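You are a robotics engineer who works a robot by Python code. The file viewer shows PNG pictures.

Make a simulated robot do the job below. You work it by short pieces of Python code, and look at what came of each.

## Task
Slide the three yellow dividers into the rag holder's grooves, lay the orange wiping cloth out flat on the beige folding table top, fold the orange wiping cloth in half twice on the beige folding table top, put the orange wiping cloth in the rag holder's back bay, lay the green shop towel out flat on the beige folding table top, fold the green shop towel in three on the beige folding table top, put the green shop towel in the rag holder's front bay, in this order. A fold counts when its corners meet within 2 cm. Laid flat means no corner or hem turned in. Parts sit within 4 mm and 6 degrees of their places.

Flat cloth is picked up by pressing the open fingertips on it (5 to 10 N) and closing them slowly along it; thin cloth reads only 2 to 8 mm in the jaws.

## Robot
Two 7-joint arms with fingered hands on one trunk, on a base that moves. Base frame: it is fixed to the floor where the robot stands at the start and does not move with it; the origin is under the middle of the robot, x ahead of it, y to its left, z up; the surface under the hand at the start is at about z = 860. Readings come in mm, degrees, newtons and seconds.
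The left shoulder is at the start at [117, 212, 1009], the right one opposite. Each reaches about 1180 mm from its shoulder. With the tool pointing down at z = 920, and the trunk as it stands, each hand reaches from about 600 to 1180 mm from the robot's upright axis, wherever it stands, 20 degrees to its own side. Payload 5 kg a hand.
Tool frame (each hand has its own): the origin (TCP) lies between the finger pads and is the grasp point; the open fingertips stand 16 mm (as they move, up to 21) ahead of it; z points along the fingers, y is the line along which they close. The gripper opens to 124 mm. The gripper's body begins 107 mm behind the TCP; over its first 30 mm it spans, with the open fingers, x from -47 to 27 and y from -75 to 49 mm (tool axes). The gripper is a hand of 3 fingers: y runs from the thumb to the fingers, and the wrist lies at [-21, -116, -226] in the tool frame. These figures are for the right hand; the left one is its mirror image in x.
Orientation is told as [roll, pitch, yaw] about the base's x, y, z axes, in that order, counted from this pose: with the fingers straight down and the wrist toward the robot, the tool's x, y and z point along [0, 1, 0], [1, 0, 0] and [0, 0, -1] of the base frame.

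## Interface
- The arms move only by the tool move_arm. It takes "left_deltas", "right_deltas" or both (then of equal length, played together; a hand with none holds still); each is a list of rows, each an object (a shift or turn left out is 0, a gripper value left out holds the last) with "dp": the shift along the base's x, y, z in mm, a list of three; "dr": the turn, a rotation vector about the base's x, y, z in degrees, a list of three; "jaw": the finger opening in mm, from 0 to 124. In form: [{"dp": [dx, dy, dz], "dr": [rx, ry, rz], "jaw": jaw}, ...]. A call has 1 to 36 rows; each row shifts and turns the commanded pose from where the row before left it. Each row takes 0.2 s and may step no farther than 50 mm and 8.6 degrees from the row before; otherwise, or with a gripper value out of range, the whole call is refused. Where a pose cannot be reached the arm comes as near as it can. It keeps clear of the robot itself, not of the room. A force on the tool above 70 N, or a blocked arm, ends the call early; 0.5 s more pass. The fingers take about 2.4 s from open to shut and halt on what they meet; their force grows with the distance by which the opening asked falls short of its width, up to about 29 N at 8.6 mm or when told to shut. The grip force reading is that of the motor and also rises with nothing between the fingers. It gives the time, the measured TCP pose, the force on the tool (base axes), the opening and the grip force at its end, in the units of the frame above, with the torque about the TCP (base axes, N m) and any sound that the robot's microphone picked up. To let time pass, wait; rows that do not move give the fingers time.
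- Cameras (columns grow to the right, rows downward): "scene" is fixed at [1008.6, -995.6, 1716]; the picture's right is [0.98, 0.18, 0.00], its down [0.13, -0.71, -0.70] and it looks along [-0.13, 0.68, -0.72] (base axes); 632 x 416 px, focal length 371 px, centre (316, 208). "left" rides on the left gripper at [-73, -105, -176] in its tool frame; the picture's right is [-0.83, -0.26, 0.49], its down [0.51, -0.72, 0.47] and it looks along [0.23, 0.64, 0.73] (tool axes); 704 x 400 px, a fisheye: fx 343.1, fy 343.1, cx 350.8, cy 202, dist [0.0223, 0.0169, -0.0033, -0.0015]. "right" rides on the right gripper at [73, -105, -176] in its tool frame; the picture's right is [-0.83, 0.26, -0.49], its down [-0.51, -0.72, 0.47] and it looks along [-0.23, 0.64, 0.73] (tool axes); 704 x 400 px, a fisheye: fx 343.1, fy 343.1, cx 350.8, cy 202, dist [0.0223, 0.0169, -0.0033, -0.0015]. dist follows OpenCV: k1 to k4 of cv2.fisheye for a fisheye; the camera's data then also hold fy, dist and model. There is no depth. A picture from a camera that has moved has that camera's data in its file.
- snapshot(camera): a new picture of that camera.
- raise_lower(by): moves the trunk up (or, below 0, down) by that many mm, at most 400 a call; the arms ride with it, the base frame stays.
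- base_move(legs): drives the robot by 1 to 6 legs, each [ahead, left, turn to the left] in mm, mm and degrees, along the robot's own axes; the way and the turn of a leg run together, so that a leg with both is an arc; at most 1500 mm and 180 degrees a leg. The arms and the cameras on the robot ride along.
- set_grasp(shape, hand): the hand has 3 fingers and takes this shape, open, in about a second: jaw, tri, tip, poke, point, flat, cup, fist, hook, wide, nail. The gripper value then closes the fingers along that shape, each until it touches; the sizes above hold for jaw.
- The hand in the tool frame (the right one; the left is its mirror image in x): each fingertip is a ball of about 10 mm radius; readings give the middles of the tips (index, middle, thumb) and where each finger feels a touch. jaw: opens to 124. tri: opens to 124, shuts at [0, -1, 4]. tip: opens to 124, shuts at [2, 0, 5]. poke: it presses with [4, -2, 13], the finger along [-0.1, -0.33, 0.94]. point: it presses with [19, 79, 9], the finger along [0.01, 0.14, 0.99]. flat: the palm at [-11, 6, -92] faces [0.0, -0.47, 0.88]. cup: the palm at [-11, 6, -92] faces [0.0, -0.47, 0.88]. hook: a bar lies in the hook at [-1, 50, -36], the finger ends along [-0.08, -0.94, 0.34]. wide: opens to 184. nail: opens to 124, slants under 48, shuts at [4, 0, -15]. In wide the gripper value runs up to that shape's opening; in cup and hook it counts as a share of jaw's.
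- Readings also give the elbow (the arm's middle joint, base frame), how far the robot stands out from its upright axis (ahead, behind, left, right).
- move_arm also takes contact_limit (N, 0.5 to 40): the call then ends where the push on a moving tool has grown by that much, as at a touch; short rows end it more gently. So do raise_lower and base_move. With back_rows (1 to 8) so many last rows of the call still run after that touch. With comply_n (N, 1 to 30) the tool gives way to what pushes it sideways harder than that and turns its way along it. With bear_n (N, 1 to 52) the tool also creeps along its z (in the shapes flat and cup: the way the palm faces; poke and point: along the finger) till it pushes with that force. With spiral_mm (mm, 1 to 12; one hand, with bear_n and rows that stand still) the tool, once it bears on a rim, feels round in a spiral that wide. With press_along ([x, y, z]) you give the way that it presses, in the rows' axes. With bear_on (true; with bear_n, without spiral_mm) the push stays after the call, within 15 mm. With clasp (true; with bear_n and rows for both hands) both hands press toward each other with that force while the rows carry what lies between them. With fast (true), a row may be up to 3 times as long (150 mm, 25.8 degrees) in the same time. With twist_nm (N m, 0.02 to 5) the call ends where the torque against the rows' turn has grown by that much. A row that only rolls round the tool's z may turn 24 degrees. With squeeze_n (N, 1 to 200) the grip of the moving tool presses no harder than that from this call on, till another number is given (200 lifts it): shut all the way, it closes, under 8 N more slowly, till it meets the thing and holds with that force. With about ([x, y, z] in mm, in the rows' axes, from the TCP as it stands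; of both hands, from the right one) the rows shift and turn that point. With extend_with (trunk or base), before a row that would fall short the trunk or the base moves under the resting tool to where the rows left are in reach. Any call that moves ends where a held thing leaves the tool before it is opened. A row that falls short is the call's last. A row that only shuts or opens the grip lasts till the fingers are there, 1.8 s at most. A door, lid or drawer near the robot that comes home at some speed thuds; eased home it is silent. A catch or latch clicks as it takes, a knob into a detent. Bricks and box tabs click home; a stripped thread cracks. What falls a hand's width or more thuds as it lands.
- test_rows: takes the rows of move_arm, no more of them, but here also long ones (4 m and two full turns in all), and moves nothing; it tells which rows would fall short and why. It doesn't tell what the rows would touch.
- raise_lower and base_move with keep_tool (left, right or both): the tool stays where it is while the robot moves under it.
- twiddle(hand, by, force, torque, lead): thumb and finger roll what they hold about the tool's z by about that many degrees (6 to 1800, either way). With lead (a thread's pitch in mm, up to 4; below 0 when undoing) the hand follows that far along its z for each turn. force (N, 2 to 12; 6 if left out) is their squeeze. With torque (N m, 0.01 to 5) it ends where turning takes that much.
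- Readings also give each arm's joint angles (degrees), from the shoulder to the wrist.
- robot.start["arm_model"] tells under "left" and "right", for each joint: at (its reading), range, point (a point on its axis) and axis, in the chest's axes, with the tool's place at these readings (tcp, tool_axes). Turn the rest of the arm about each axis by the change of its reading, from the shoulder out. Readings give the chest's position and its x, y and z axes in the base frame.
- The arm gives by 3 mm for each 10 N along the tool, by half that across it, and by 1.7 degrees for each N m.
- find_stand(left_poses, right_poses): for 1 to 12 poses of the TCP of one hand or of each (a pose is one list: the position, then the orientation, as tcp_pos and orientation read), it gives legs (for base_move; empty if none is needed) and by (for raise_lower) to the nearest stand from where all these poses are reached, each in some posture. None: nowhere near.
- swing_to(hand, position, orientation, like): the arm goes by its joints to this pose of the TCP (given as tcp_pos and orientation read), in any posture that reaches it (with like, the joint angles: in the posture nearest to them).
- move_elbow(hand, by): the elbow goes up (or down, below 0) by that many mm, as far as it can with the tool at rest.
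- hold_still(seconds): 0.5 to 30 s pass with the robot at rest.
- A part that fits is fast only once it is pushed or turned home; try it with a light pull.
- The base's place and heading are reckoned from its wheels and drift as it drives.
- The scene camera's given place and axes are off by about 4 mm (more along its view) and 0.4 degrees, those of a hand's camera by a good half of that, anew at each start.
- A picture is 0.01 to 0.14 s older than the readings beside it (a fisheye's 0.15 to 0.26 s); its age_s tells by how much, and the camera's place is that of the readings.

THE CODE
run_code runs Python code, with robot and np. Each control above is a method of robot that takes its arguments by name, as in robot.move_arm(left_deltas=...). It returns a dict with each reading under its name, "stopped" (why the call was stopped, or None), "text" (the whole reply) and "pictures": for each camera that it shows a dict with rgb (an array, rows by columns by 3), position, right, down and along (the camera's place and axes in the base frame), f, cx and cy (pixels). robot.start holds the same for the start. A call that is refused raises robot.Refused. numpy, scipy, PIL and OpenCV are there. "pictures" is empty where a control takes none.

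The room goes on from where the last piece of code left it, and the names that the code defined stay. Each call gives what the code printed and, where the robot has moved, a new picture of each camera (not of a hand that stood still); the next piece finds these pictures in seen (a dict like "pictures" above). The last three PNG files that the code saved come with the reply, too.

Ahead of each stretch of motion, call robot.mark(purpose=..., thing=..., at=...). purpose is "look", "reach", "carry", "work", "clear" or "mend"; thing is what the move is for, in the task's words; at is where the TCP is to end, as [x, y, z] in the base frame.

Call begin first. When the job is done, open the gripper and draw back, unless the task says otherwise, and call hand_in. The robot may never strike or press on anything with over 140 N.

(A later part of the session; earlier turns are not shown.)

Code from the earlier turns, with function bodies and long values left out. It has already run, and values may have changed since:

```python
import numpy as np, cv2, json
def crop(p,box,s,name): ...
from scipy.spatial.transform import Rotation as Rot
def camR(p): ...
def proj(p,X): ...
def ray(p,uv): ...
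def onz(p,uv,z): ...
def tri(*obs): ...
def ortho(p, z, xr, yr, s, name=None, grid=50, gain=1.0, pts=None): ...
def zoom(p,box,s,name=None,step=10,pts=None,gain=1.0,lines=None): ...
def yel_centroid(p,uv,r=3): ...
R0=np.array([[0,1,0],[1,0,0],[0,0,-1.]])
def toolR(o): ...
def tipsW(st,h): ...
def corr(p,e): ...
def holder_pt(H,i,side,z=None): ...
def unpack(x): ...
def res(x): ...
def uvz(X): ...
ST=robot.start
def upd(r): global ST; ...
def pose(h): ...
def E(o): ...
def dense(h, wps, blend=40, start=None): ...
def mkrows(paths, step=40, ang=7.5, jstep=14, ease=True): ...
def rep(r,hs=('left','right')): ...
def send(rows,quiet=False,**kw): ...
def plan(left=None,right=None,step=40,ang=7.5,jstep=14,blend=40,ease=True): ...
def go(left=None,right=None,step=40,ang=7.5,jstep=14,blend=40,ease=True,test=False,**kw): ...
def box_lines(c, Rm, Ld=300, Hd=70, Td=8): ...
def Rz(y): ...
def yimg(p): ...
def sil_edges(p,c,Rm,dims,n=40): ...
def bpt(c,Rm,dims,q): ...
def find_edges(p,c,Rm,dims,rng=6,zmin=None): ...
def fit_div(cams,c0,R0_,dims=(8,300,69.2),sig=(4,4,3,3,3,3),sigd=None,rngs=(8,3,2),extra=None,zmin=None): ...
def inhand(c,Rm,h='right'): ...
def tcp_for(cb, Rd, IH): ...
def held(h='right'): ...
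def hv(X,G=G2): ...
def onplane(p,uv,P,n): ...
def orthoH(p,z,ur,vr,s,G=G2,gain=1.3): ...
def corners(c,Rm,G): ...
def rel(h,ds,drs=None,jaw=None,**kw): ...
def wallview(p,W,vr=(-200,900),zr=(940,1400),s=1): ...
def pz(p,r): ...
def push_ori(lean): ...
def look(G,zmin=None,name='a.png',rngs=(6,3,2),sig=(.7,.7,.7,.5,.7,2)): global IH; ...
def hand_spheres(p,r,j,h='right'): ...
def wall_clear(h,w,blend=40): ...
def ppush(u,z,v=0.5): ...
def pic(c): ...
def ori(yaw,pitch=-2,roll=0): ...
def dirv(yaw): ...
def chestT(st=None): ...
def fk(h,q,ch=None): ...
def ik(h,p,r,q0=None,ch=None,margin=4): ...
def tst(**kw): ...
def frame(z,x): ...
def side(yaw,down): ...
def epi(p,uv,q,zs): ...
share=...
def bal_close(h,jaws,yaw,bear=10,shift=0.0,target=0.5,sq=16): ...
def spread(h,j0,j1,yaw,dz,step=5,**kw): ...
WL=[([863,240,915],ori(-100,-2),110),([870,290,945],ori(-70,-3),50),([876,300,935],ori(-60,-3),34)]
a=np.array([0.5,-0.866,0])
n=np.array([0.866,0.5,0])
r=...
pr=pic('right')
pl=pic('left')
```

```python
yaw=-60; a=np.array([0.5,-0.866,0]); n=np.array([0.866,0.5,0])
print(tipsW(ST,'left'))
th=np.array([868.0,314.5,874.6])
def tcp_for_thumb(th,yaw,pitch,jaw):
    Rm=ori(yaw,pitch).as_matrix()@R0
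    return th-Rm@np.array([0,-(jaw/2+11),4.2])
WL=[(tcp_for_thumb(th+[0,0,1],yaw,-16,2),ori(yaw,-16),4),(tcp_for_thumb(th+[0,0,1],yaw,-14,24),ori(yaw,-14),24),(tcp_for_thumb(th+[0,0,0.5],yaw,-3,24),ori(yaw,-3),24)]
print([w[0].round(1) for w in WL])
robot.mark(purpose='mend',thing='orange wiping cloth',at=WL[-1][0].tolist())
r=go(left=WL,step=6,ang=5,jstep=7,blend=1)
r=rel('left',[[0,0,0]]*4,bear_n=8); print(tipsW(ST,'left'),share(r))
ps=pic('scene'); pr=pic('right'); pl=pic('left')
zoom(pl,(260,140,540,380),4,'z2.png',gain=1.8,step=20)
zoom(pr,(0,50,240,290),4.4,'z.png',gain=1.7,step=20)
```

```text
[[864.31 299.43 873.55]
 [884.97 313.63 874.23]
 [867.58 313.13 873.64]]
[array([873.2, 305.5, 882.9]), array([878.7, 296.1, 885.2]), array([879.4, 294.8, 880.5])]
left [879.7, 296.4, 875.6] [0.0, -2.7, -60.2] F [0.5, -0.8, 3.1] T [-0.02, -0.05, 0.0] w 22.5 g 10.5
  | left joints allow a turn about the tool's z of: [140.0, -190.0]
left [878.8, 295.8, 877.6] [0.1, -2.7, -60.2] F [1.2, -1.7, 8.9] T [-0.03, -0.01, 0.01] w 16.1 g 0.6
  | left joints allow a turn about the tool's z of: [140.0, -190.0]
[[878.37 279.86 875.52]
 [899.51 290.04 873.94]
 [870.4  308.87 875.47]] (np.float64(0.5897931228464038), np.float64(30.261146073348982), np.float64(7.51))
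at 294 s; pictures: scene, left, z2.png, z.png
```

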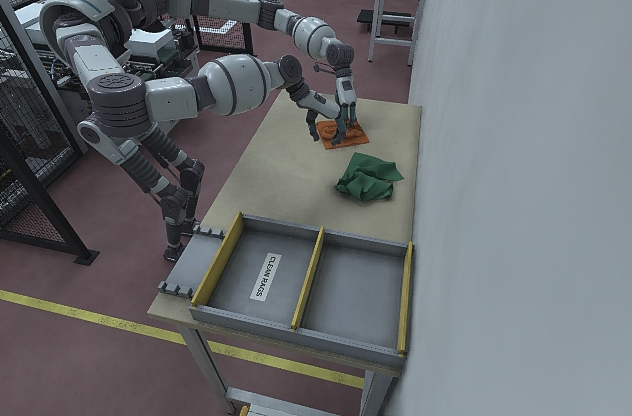

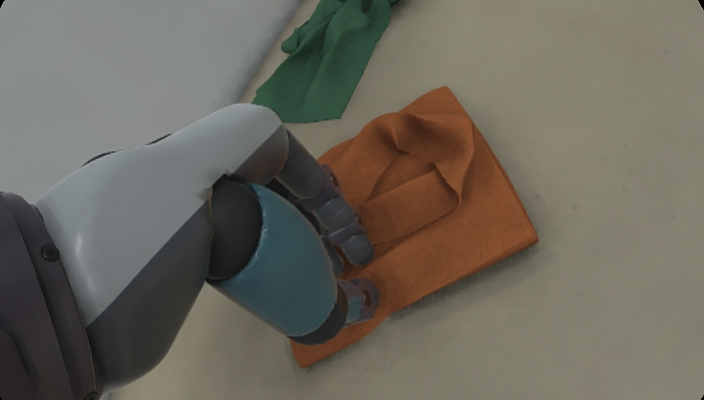

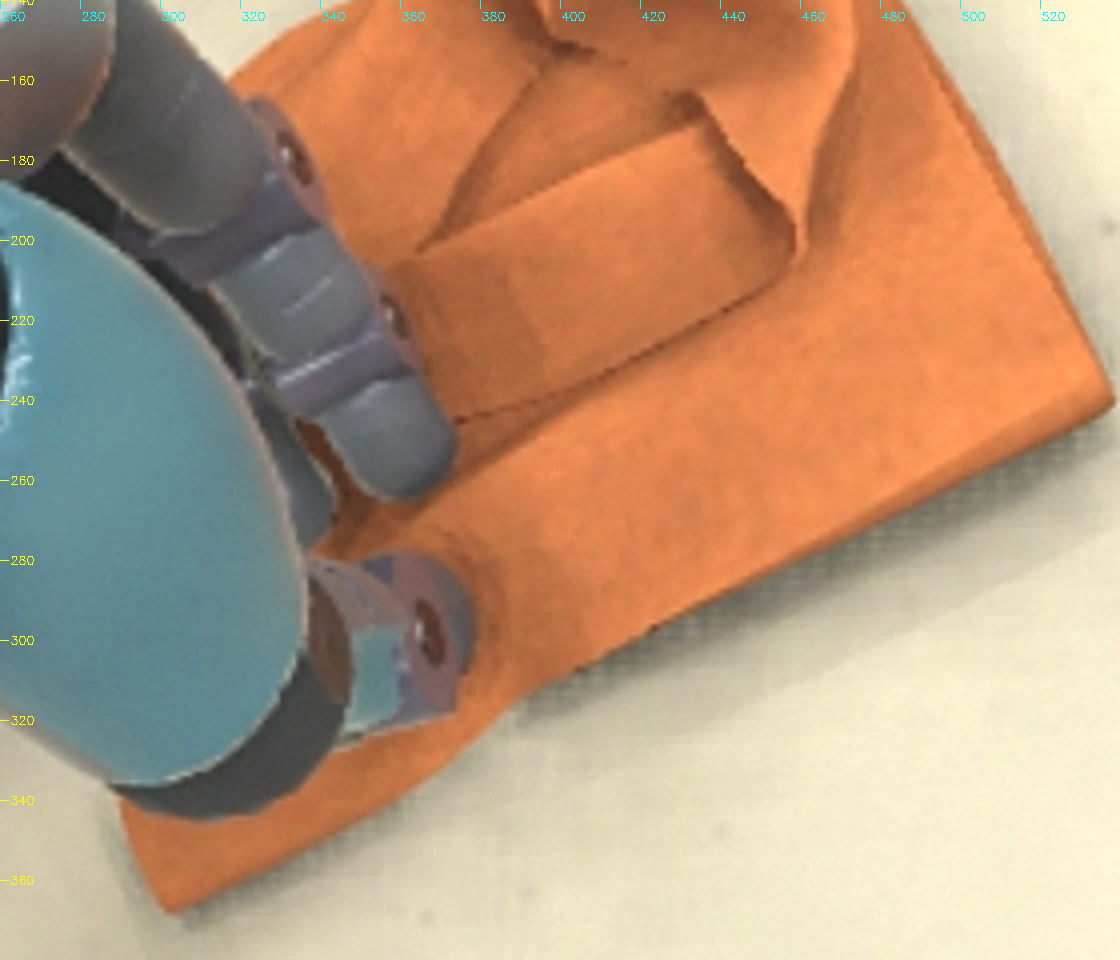

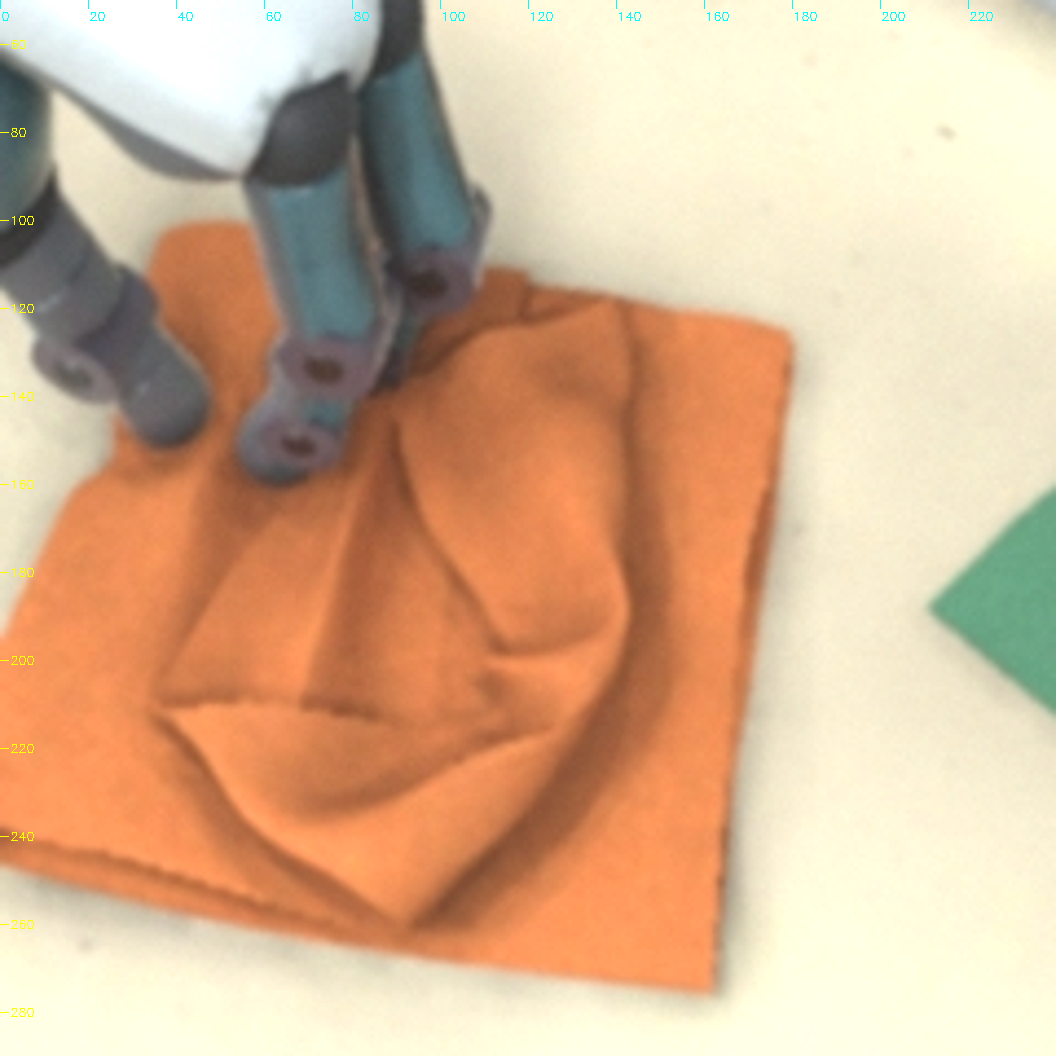

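```python
def spread_cl(h,j0,j1,yaw,step=18,bear=7,target=0.2,dz0=None):
    n=Rot.from_euler('z',yaw,degrees=True).apply([0,1,0]); a=Rot.from_euler('z',yaw,degrees=True).apply([1,0,0])
    pitch=ST[h+'_orientation'][1]; j=j0; dz=-(j+20)*np.sin(np.radians(pitch)) if dz0 is None else dz0
    while j<j1-1:
        jn=min(j1,j+step); k=max(2,int(round((jn-j)/5))); js=np.linspace(j,jn,k+1)[1:]
        pt=[np.degrees(np.arcsin(-dz/(j+20)))]+[np.degrees(np.arcsin(-dz/(x+20))) for x in js]
        dps=np.diff([pitch]+pt); pitch=pt[-1]
        r=rel(h,[[0,0,0]]+[(a*(jn-j)/k/2).tolist()]*k+[[0,0,0]]*2,drs=[(n*x).tolist() for x in dps]+[[0,0,0]]*2,jaw=[j+1]+list(js)+[jn]*2,bear_n=bear,quiet=True)
        s,sp,F=share(r,h); T=tipsW(ST,h)
        print('jaw',jn,'w',r[h+'_width'],'g',r[h+'_grasp_force'],'share %.2f F %.1f dz %.1f'%(s,F,dz),T[2].round(0),((T[0]+T[1])/2).round(0))
        if F>3: dz+=float(np.clip((np.clip(s,0,1)-target)*2.5,-0.6,1.5))
        j=jn
    return r
robot.mark(purpose='work',thing='orange wiping cloth',at=[895,268,878])
r=spread_cl('left',17,71,-60,dz0=2.4)
ps=pic('scene'); pr=pic('right'); pl=pic('left')
zoom(pl,(260,140,560,400),3.8,'z2.png',gain=1.8,step=20)
zoom(pr,(0,50,240,290),4.4,'z.png',gain=1.7,step=20)
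```

```text
jaw 35 w 33.9 g 12.8 share 0.67 F 6.0 dz 2.4 [874. 305. 874.] [898. 273. 874.]
jaw 53 w 53.3 g 15.5 share 0.09 F 7.1 dz 3.6 [869. 314. 874.] [908. 254. 876.]
jaw 71 w 73.7 g 7.6 share 0.24 F 7.9 dz 3.3 [868. 316. 874.] [919. 235. 874.]
at 300 s; pictures: scene, left, z2.png, z.png
```

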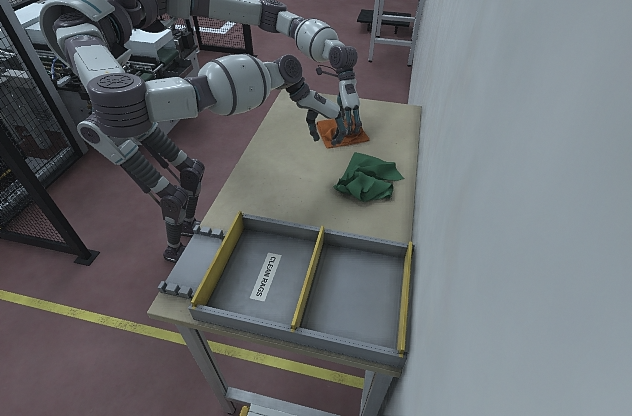

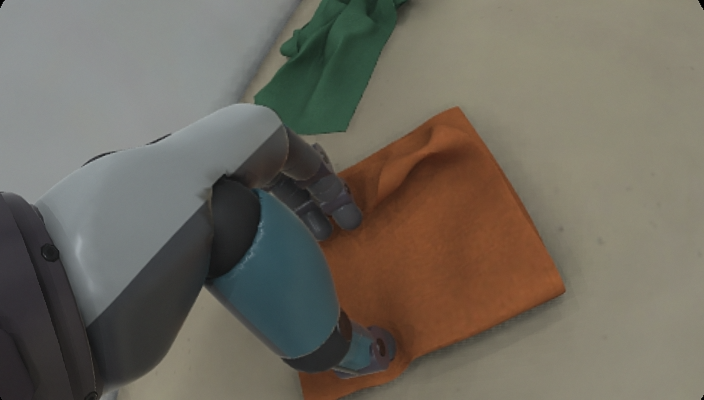

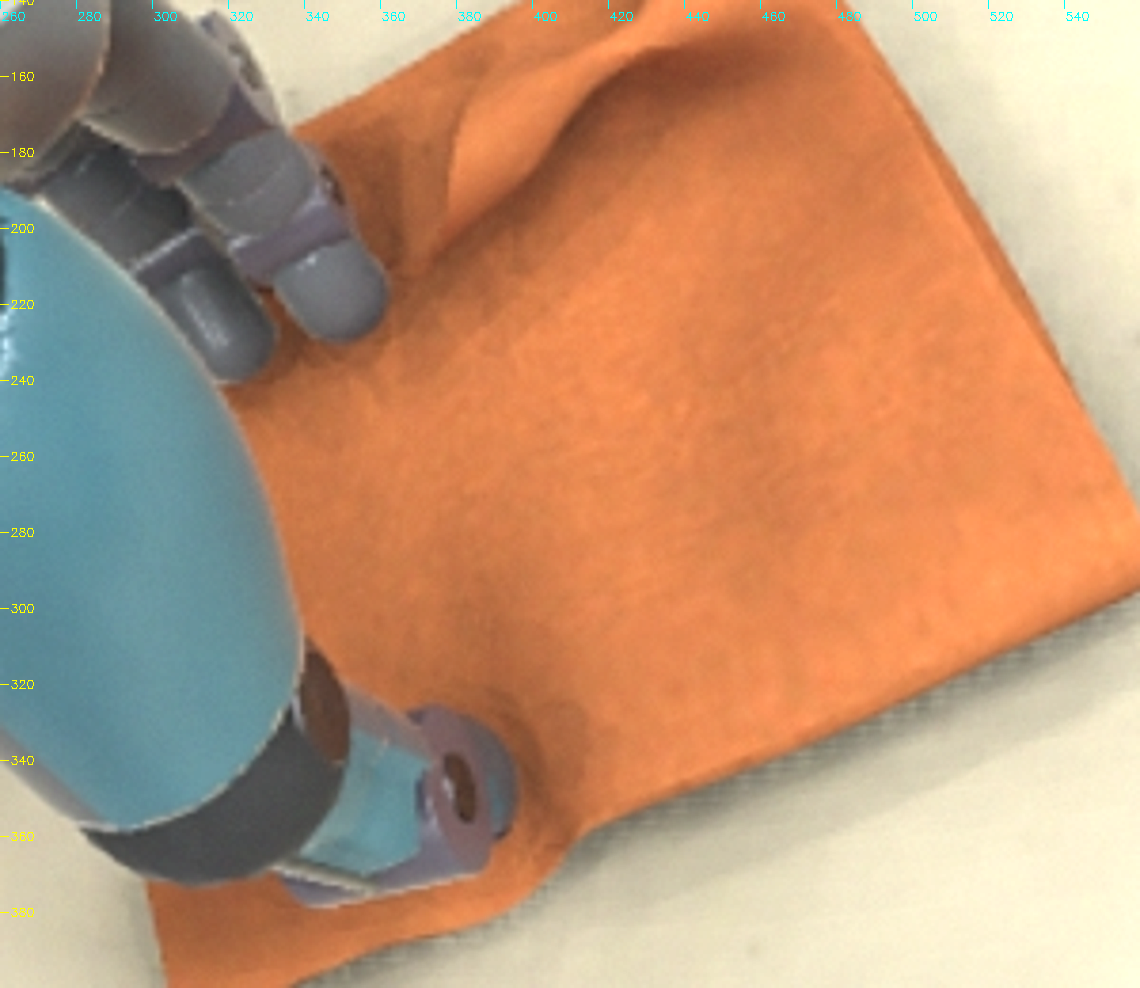

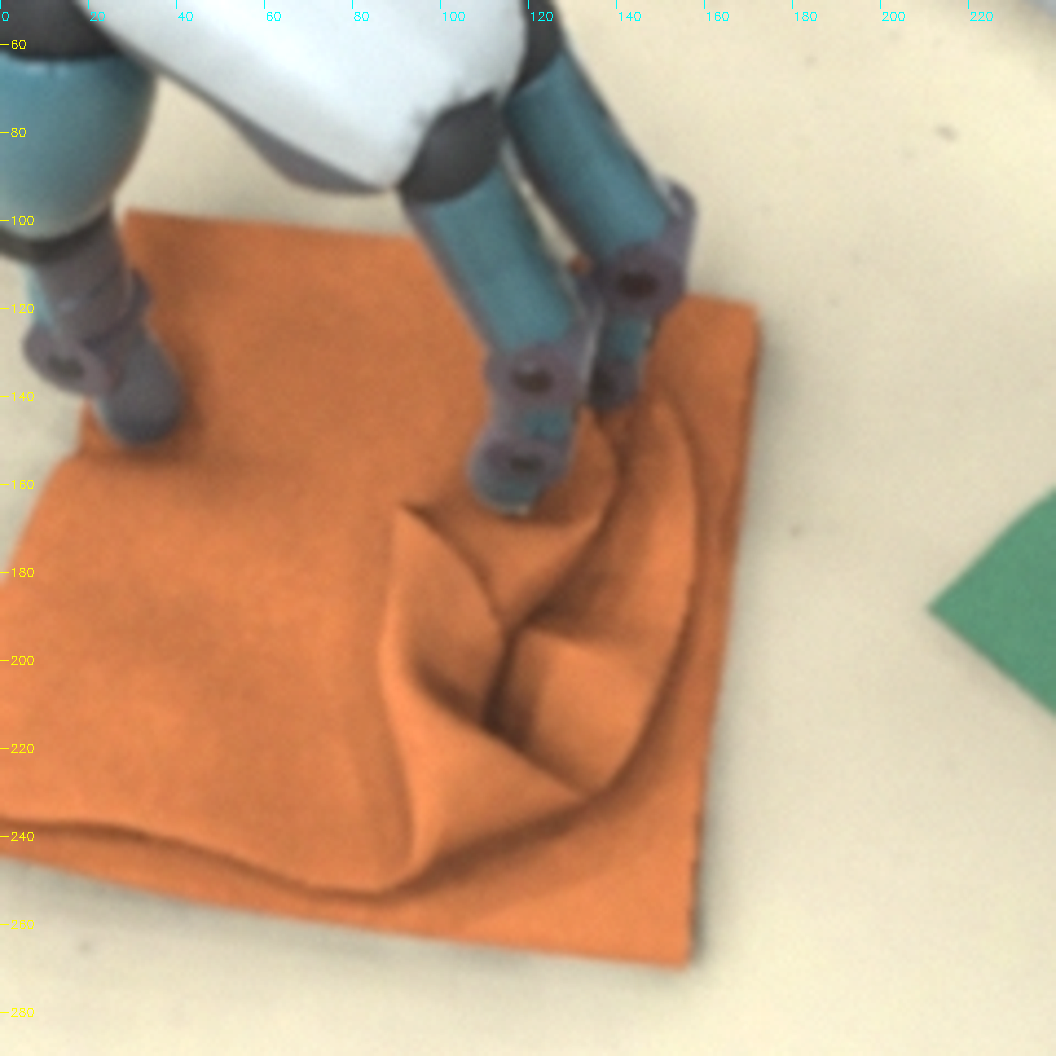

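```python
r=spread_cl('left',72,124,-60,dz0=3.4)
ps=pic('scene'); pr=pic('right'); pl=pic('left')
zoom(pl,(260,100,580,400),3.4,'z2.png',gain=1.8,step=20)
zoom(pr,(0,50,240,290),4.4,'z.png',gain=1.7,step=20)
zoom(ps,(310,108,385,155),14,'z3.png',gain=1.5,step=5)
```

```text
jaw 90 w 91.9 g 10.5 share 0.42 F 7.9 dz 3.4 [869. 313. 873.] [927. 218. 877.]
jaw 108 w 110.4 g 17.3 share 0.71 F 4.8 dz 3.9 [873. 308. 871.] [936. 207. 877.]
jaw 124 w 117.8 g 0.1 share 0.98 F 0.9 dz 5.2 [869. 314. 872.] [943. 190. 876.]
at 306 s; pictures: scene, left, z2.png, z.png, z3.png
```

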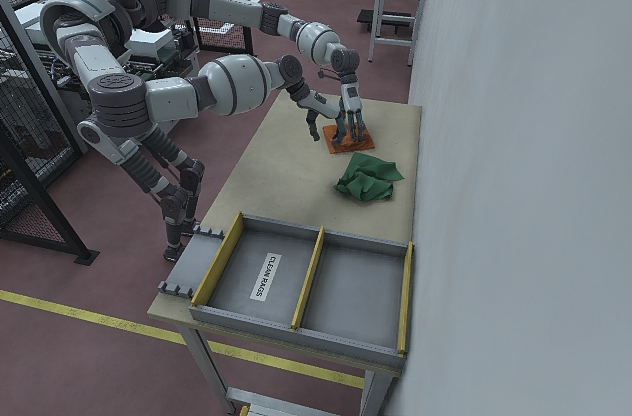

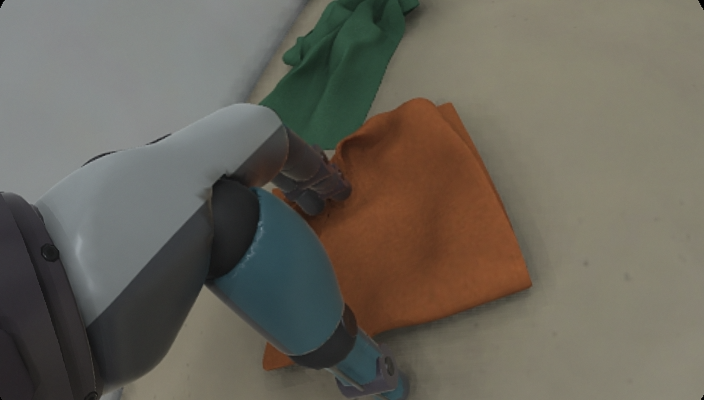

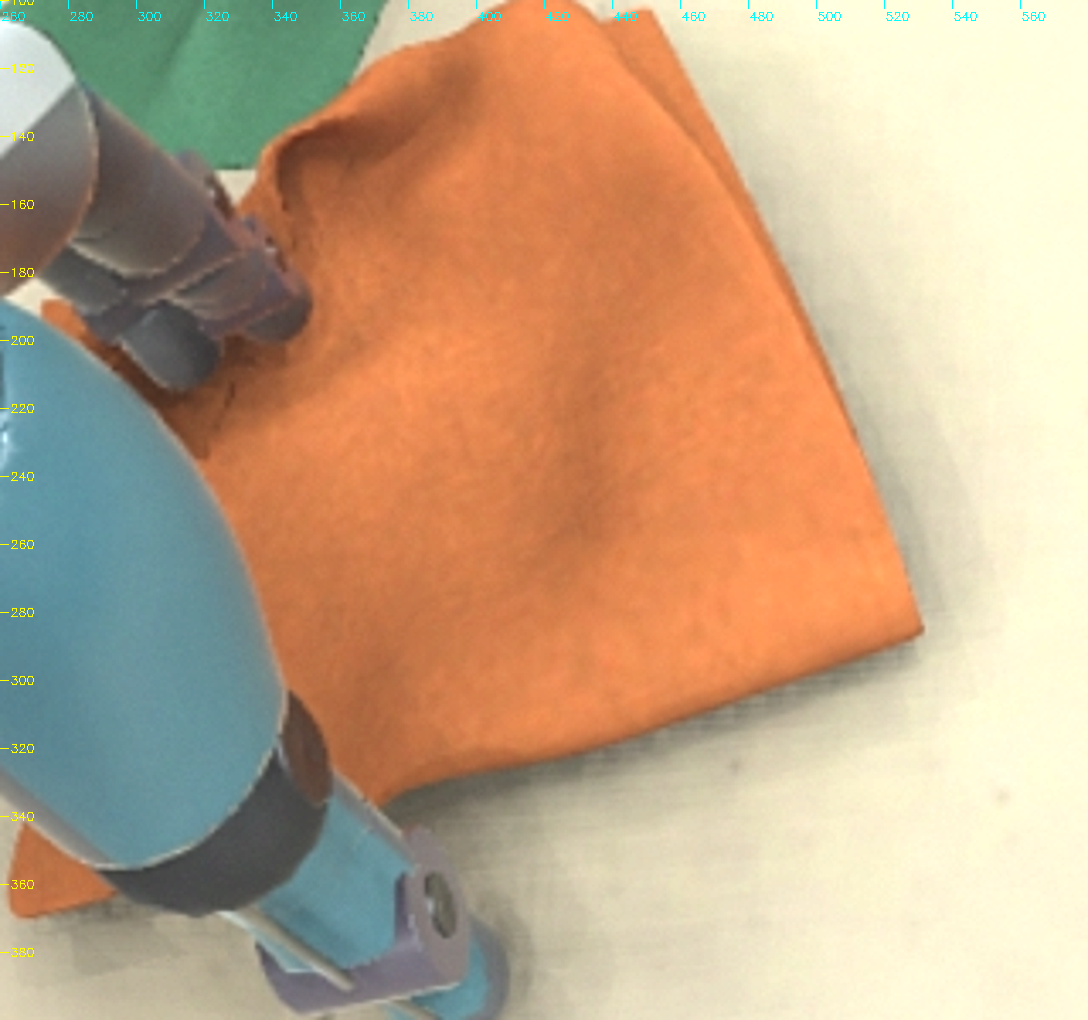

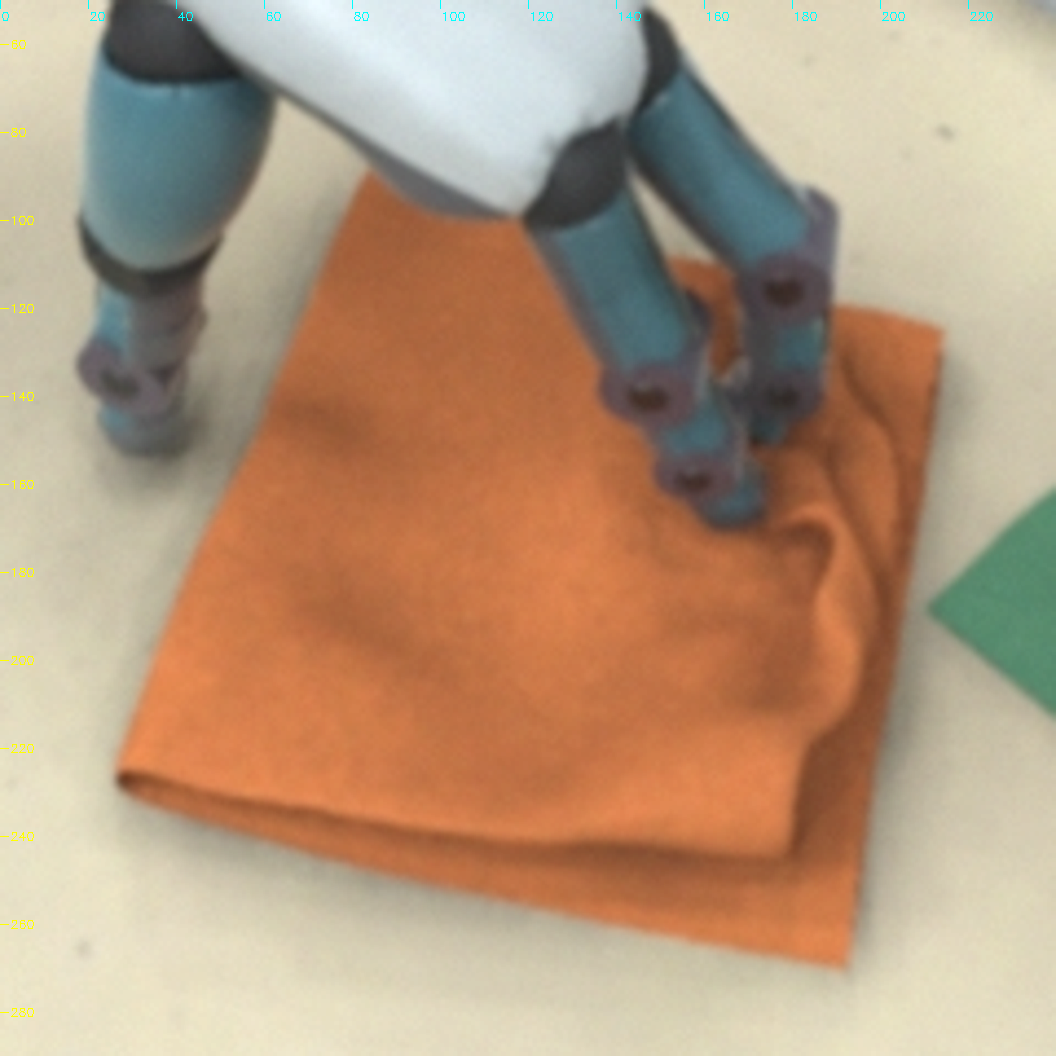

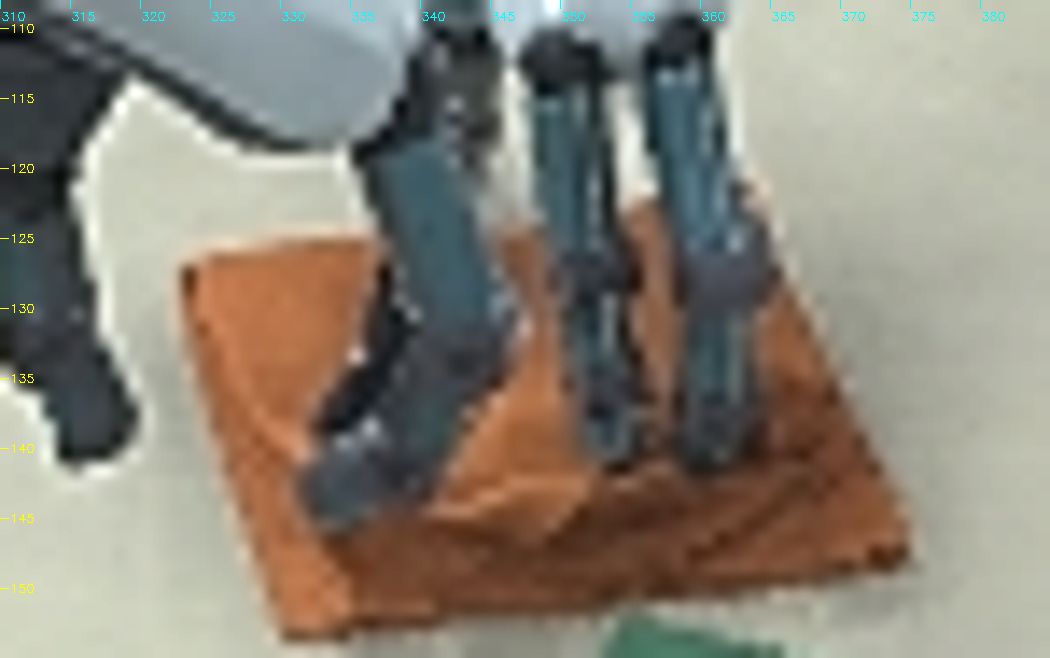

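```python
robot.mark(purpose='clear',thing='orange wiping cloth',at=[870,310,970])
r=rel('left',[(3*a+[0,0,4]).tolist(),(6*a+[0,0,8]).tolist(),(4*a+[0,0,16]).tolist(),(-10*a+[0,0,24]).tolist(),(-24*a+[0,0,20]).tolist(),(-26*a+[0,0,10]).tolist(),(-14*a+[0,0,2]).tolist()],jaw=[120,120,120,105,90,75,60])
ps=pic('scene'); pr=pic('right'); pl=pic('left')
zoom(pl,(280,100,540,340),4,'z2.png',gain=1.8,step=20)
zoom(pr,(0,50,240,290),4.4,'z.png',gain=1.7,step=20)
zoom(ps,(310,108,385,160),14,'z3.png',gain=1.5,step=5)
```

```text
left [875.1, 303.7, 959.4] [0.2, -2.5, -60.2] F [0.9, 0.4, 0.1] T [-0.01, 0.01, 0.0] w 68.2 g 1.1
  | left joints allow a turn about the tool's z of: [140.0, -190.0]
at 308 s; pictures: scene, left, z2.png, z.png, z3.png
```

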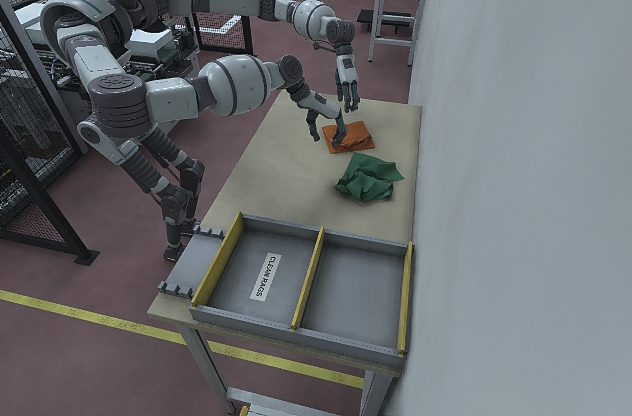

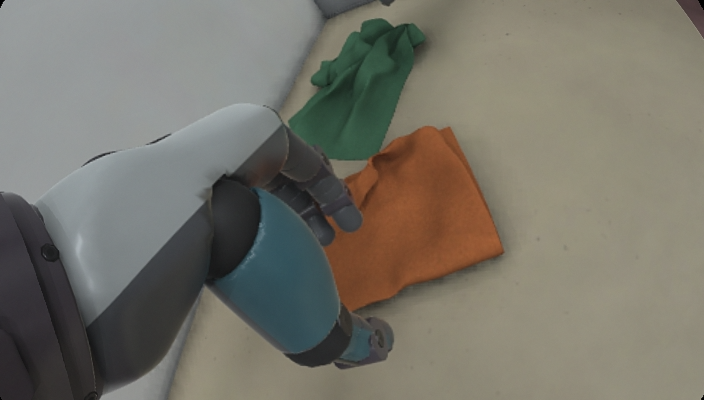

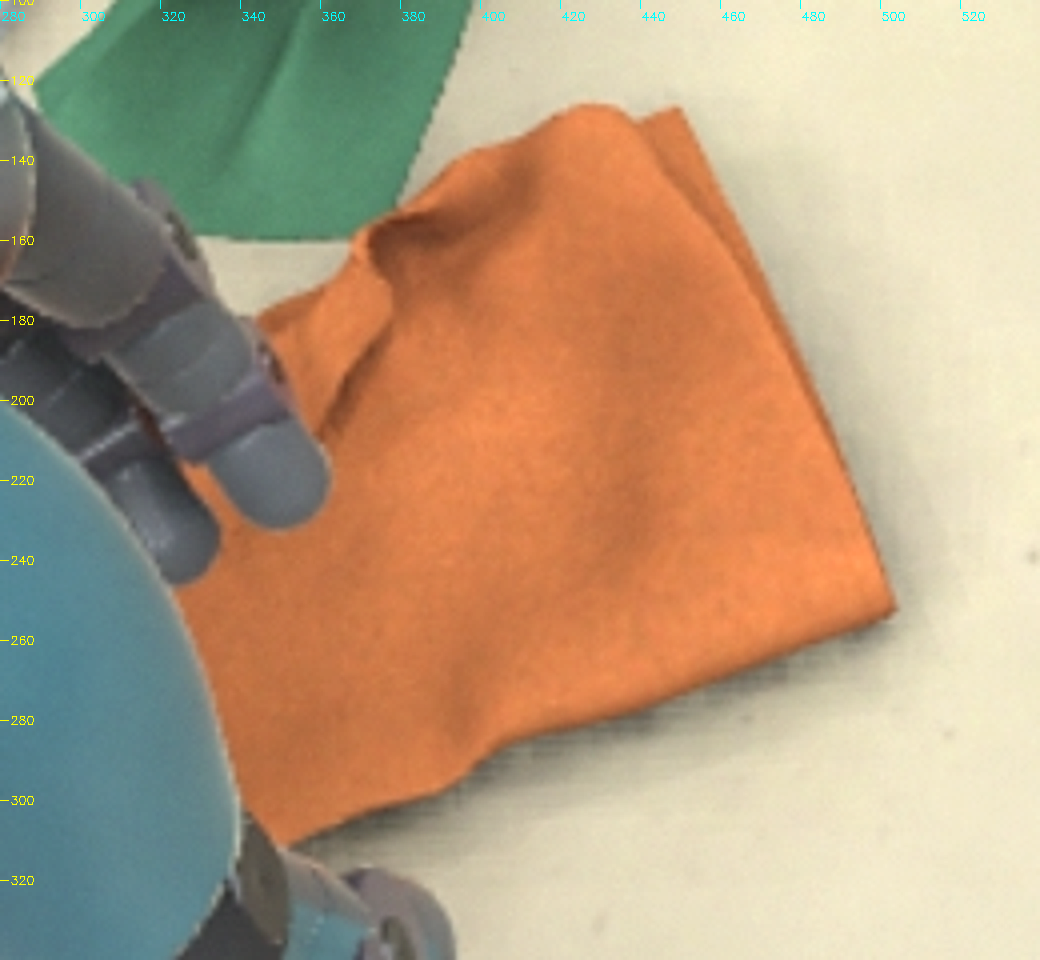

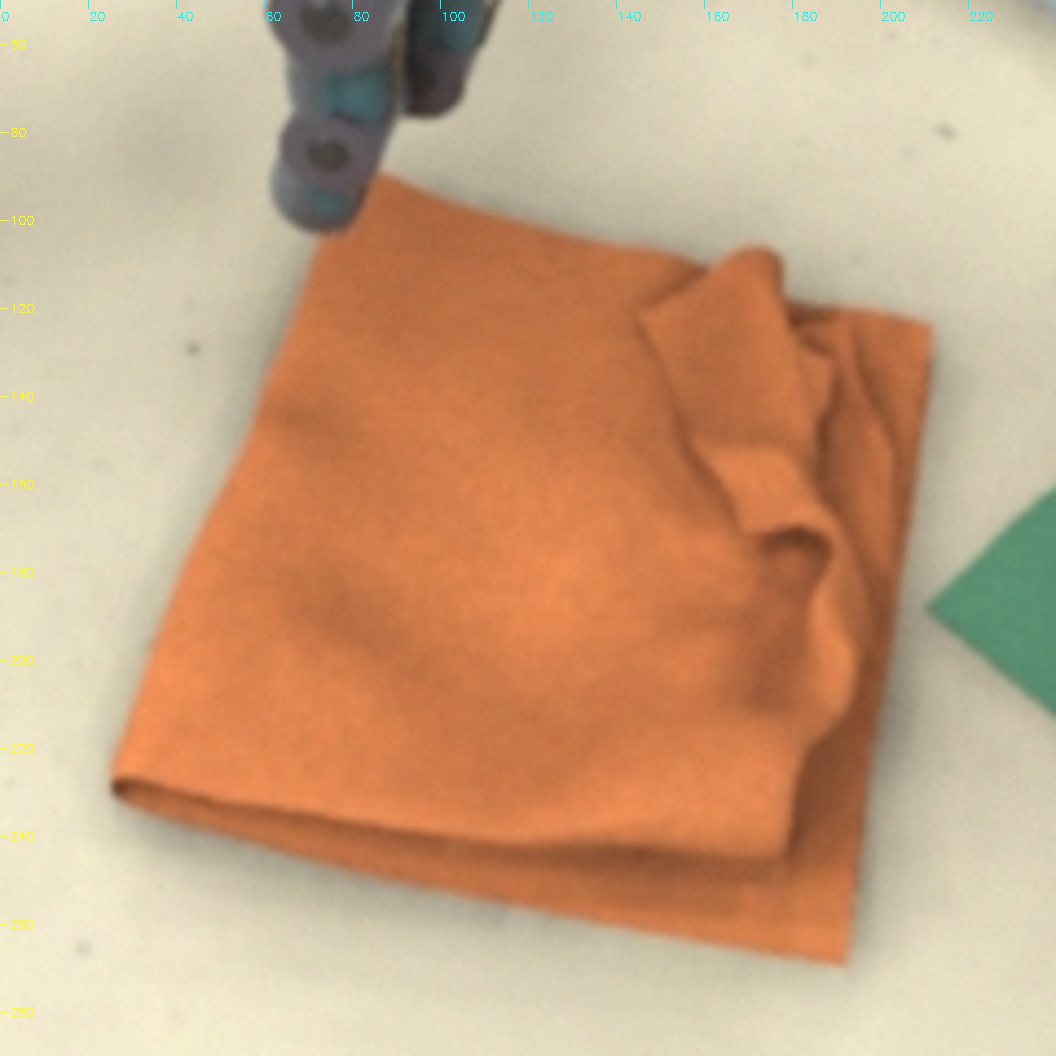

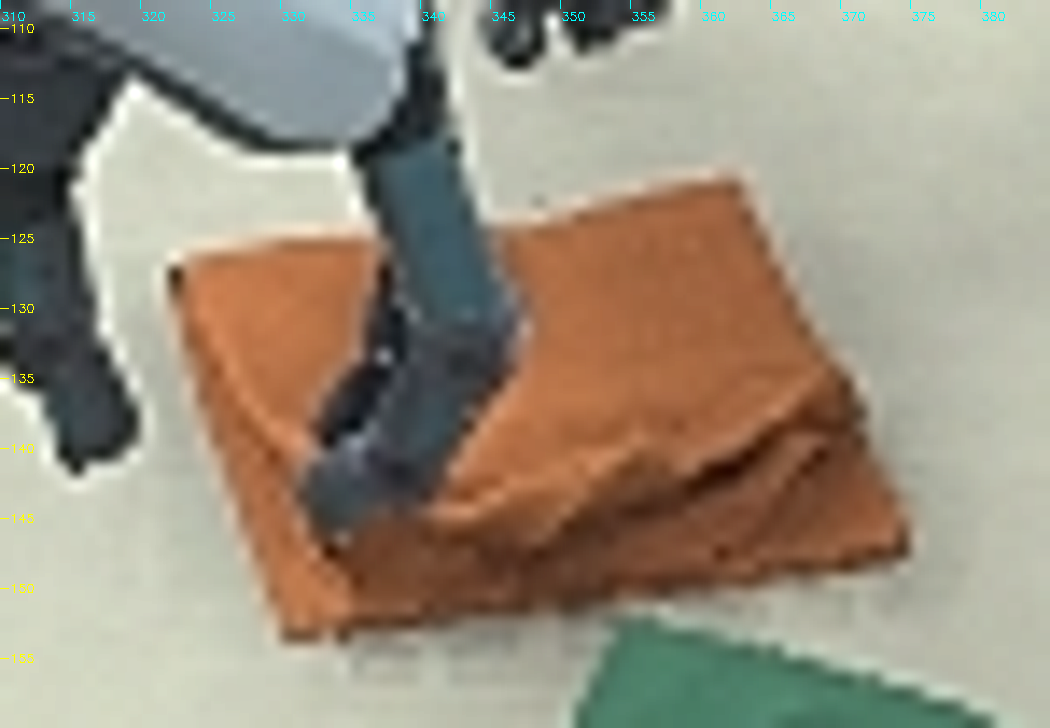

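```python
ortho(pr,872,(760,1040),(90,370),3.6,'o2.png',gain=1.6,grid=20)
print('F2 near',onz(pr,(25.5,229),866),onz(pl,(504,252),866)); print('F2 far',onz(pr,(85,89),870),onz(ps,(363,120.7),870))
print('near right',onz(pr,(192.5,269.5),861.5),onz(ps,(330,153.8),861.5)); print('far right',onz(pr,(212,123.5),866),onz(ps,(375,147.3),866))
for z in (872,878,884,890): print(z,'D tip',onz(pr,(145,122),z),'fold far',onz(pr,(175,107),z),onz(ps,(369.5,134.5),z),'kink',onz(pr,(169,170),z),onz(pl,(378,174),z))
print(tri((pr,(169,170)),(pl,(378,176))))
```

```text
F2 near [797.49 255.87 866.  ] [799.09 255.07 866.  ]
F2 far [958.49 325.24 870.  ] [951.18 333.97 870.  ]
near right [853.99 104.04 861.5 ] [852.32 103.48 861.5 ]
far right [1017.54  176.8   866.  ] [1013.29  169.07  866.  ]
872 D tip [963.13 235.69 872.  ] fold far [1004.24  223.29  872.  ] [985.79 239.26 872.  ] kink [927.67 177.17 872.  ] [929.55 164.36 872.  ]
878 D tip [958.67 232.61 878.  ] fold far [998.95 220.46 878.  ] [985.91 230.51 878.  ] kink [923.92 175.26 878.  ] [925.57 169.05 878.  ]
884 D tip [954.21 229.53 884.  ] fold far [993.67 217.63 884.  ] [986.04 221.77 884.  ] kink [920.17 173.36 884.  ] [921.6  173.74 884.  ]
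890 D tip [949.75 226.46 890.  ] fold far [988.38 214.8  890.  ] [986.16 213.02 890.  ] kink [916.42 171.45 890.  ] [917.63 178.44 890.  ]
(array([922.41, 174.32, 881.24]), [0.4, 0.4])
at 308 s; pictures: o2.png
```

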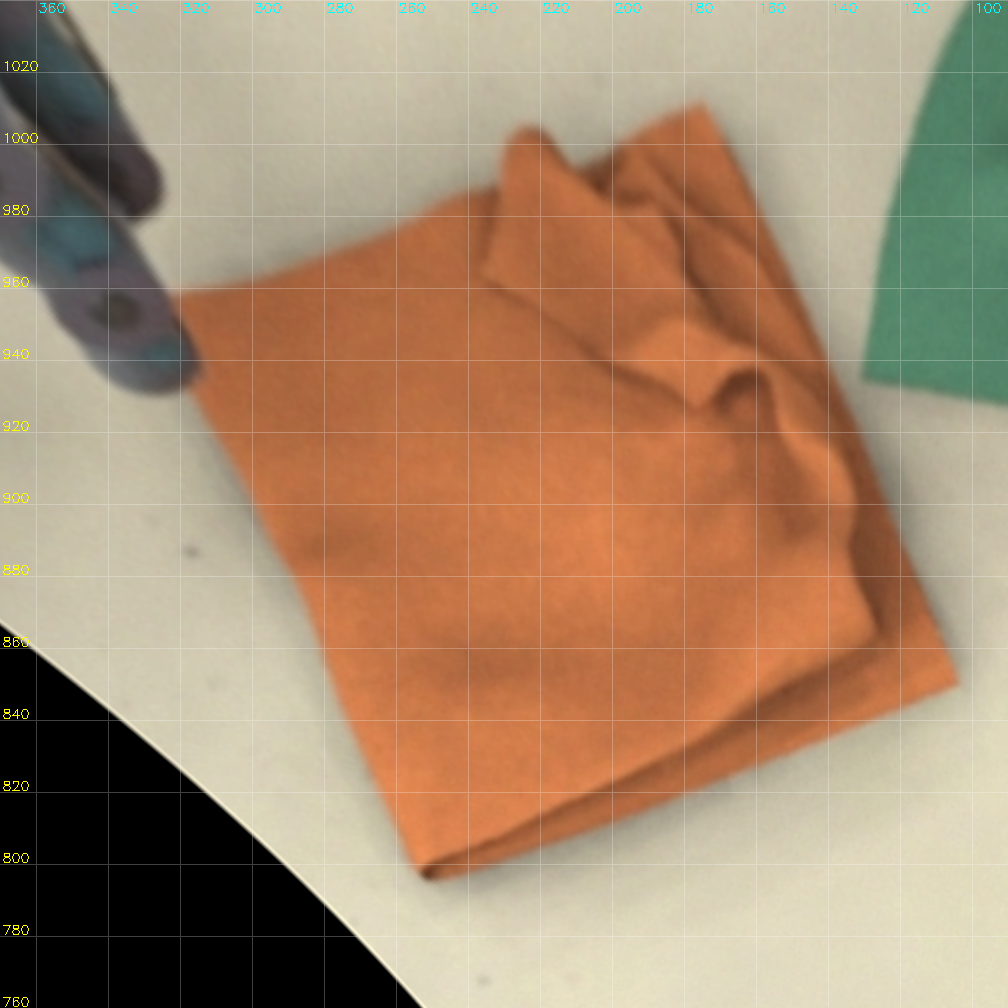

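```python
yaw=-45; th=np.array([936,249,875.5])
p0=tcp_for_thumb(th,yaw,-6,18)
WL=[(p0+[-5,8,35],ori(yaw,-6),20),(p0+[0,0,4],ori(yaw,-6),18)]
r=tst(left=WL+[(tcp_for_thumb(th,yaw,-2,100),ori(yaw,-2),100)],step=20,blend=10)
if 'every row' in r['text']:
    robot.mark(purpose='mend',thing='orange wiping cloth',at=p0.tolist())
    r=go(left=WL,step=20,blend=10,squeeze_n=200)
    r=rel('left',[[0,0,-2],[0,0,-1],[0,0,0],[0,0,0]],bear_n=7); print(tipsW(ST,'left'),share(r))
    ps=pic('scene'); pr=pic('right'); pl=pic('left')
    zoom(pr,(0,50,240,290),4.4,'z.png',gain=1.7,step=20)
    zoom(pl,(280,140,540,380),4,'z2.png',gain=1.8,step=20)
```

```text
14 rows: every row is in reach
left [949.2, 238.1, 886.5] [-0.2, -5.9, -45.0] F [-0.2, -0.3, 0.6] T [-0.03, -0.03, 0.0] w 15.8 g 0.0
  | left joints allow a turn about the tool's z of: [70.0, -160.0]
left [948.1, 237.7, 880.1] [-0.2, -5.7, -45.0] F [-1.7, 1.6, 7.4] T [0.11, 0.15, 0.0] w 17.8 g 0.1
  | left joints allow a turn about the tool's z of: [70.0, -160.0]
[[955.77 218.27 876.41]
 [973.33 234.65 877.12]
 [934.41 251.52 874.64]] (np.float64(-0.11293485119840578), np.float64(39.19708017803019), np.float64(6.93))
at 312 s; pictures: scene, left, z.png, z2.png
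```

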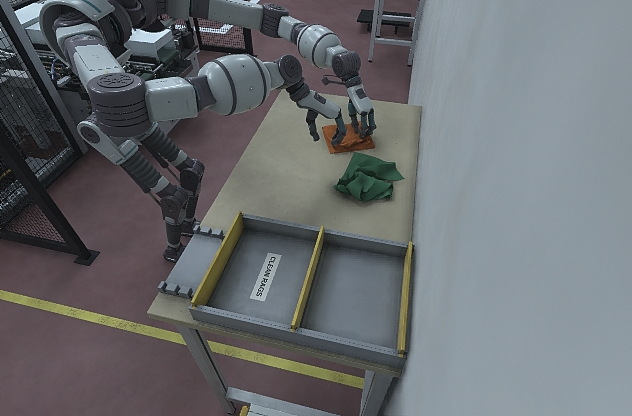

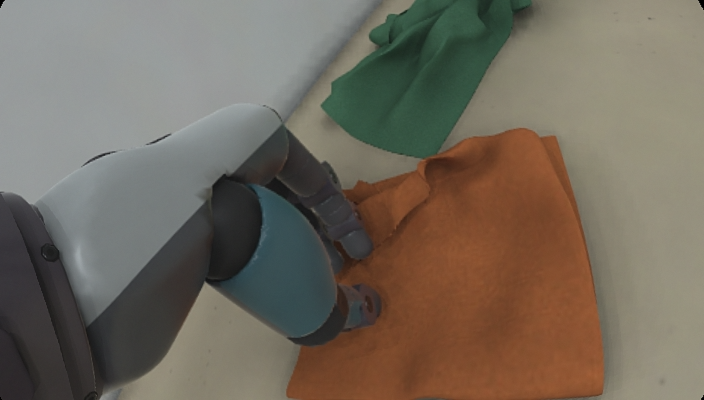

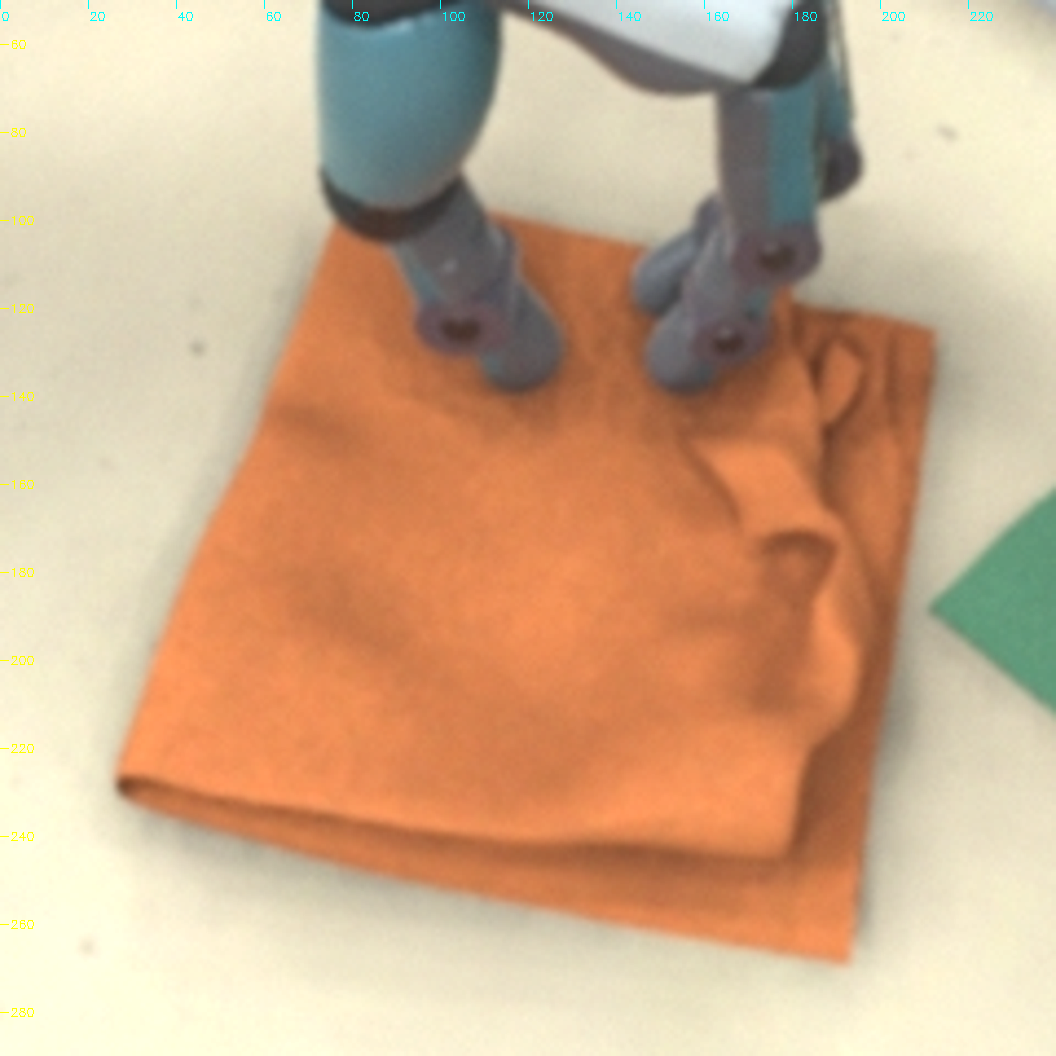

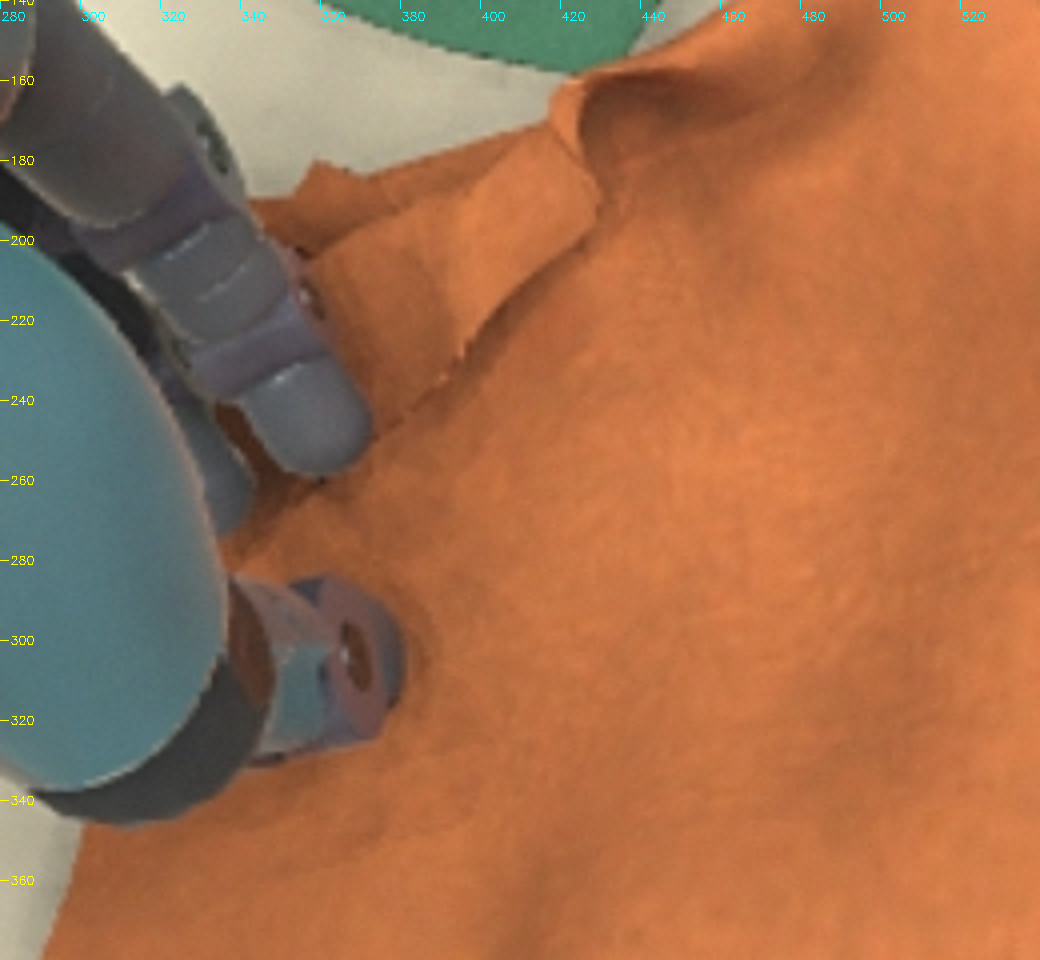

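```python
robot.mark(purpose='work',thing='orange wiping cloth',at=[975,211,879])
r=spread_cl('left',18,92,-45,step=37,dz0=3.6,target=0.15)
ps=pic('scene'); pr=pic('right'); pl=pic('left')
zoom(pr,(0,50,260,290),4,'z.png',gain=1.7,step=20)
zoom(pl,(280,100,540,380),3.6,'z2.png',gain=1.8,step=20)
```

```text
jaw 55 w 54.5 g 10.0 share 0.23 F 5.6 dz 3.6 [936. 250. 875.] [990. 201. 877.]
jaw 92 w 93.8 g 0.1 share -0.03 F 4.2 dz 3.8 [930. 254. 873.] [1018.  173.  875.]
at 317 s; pictures: scene, left, z.png, z2.png
```

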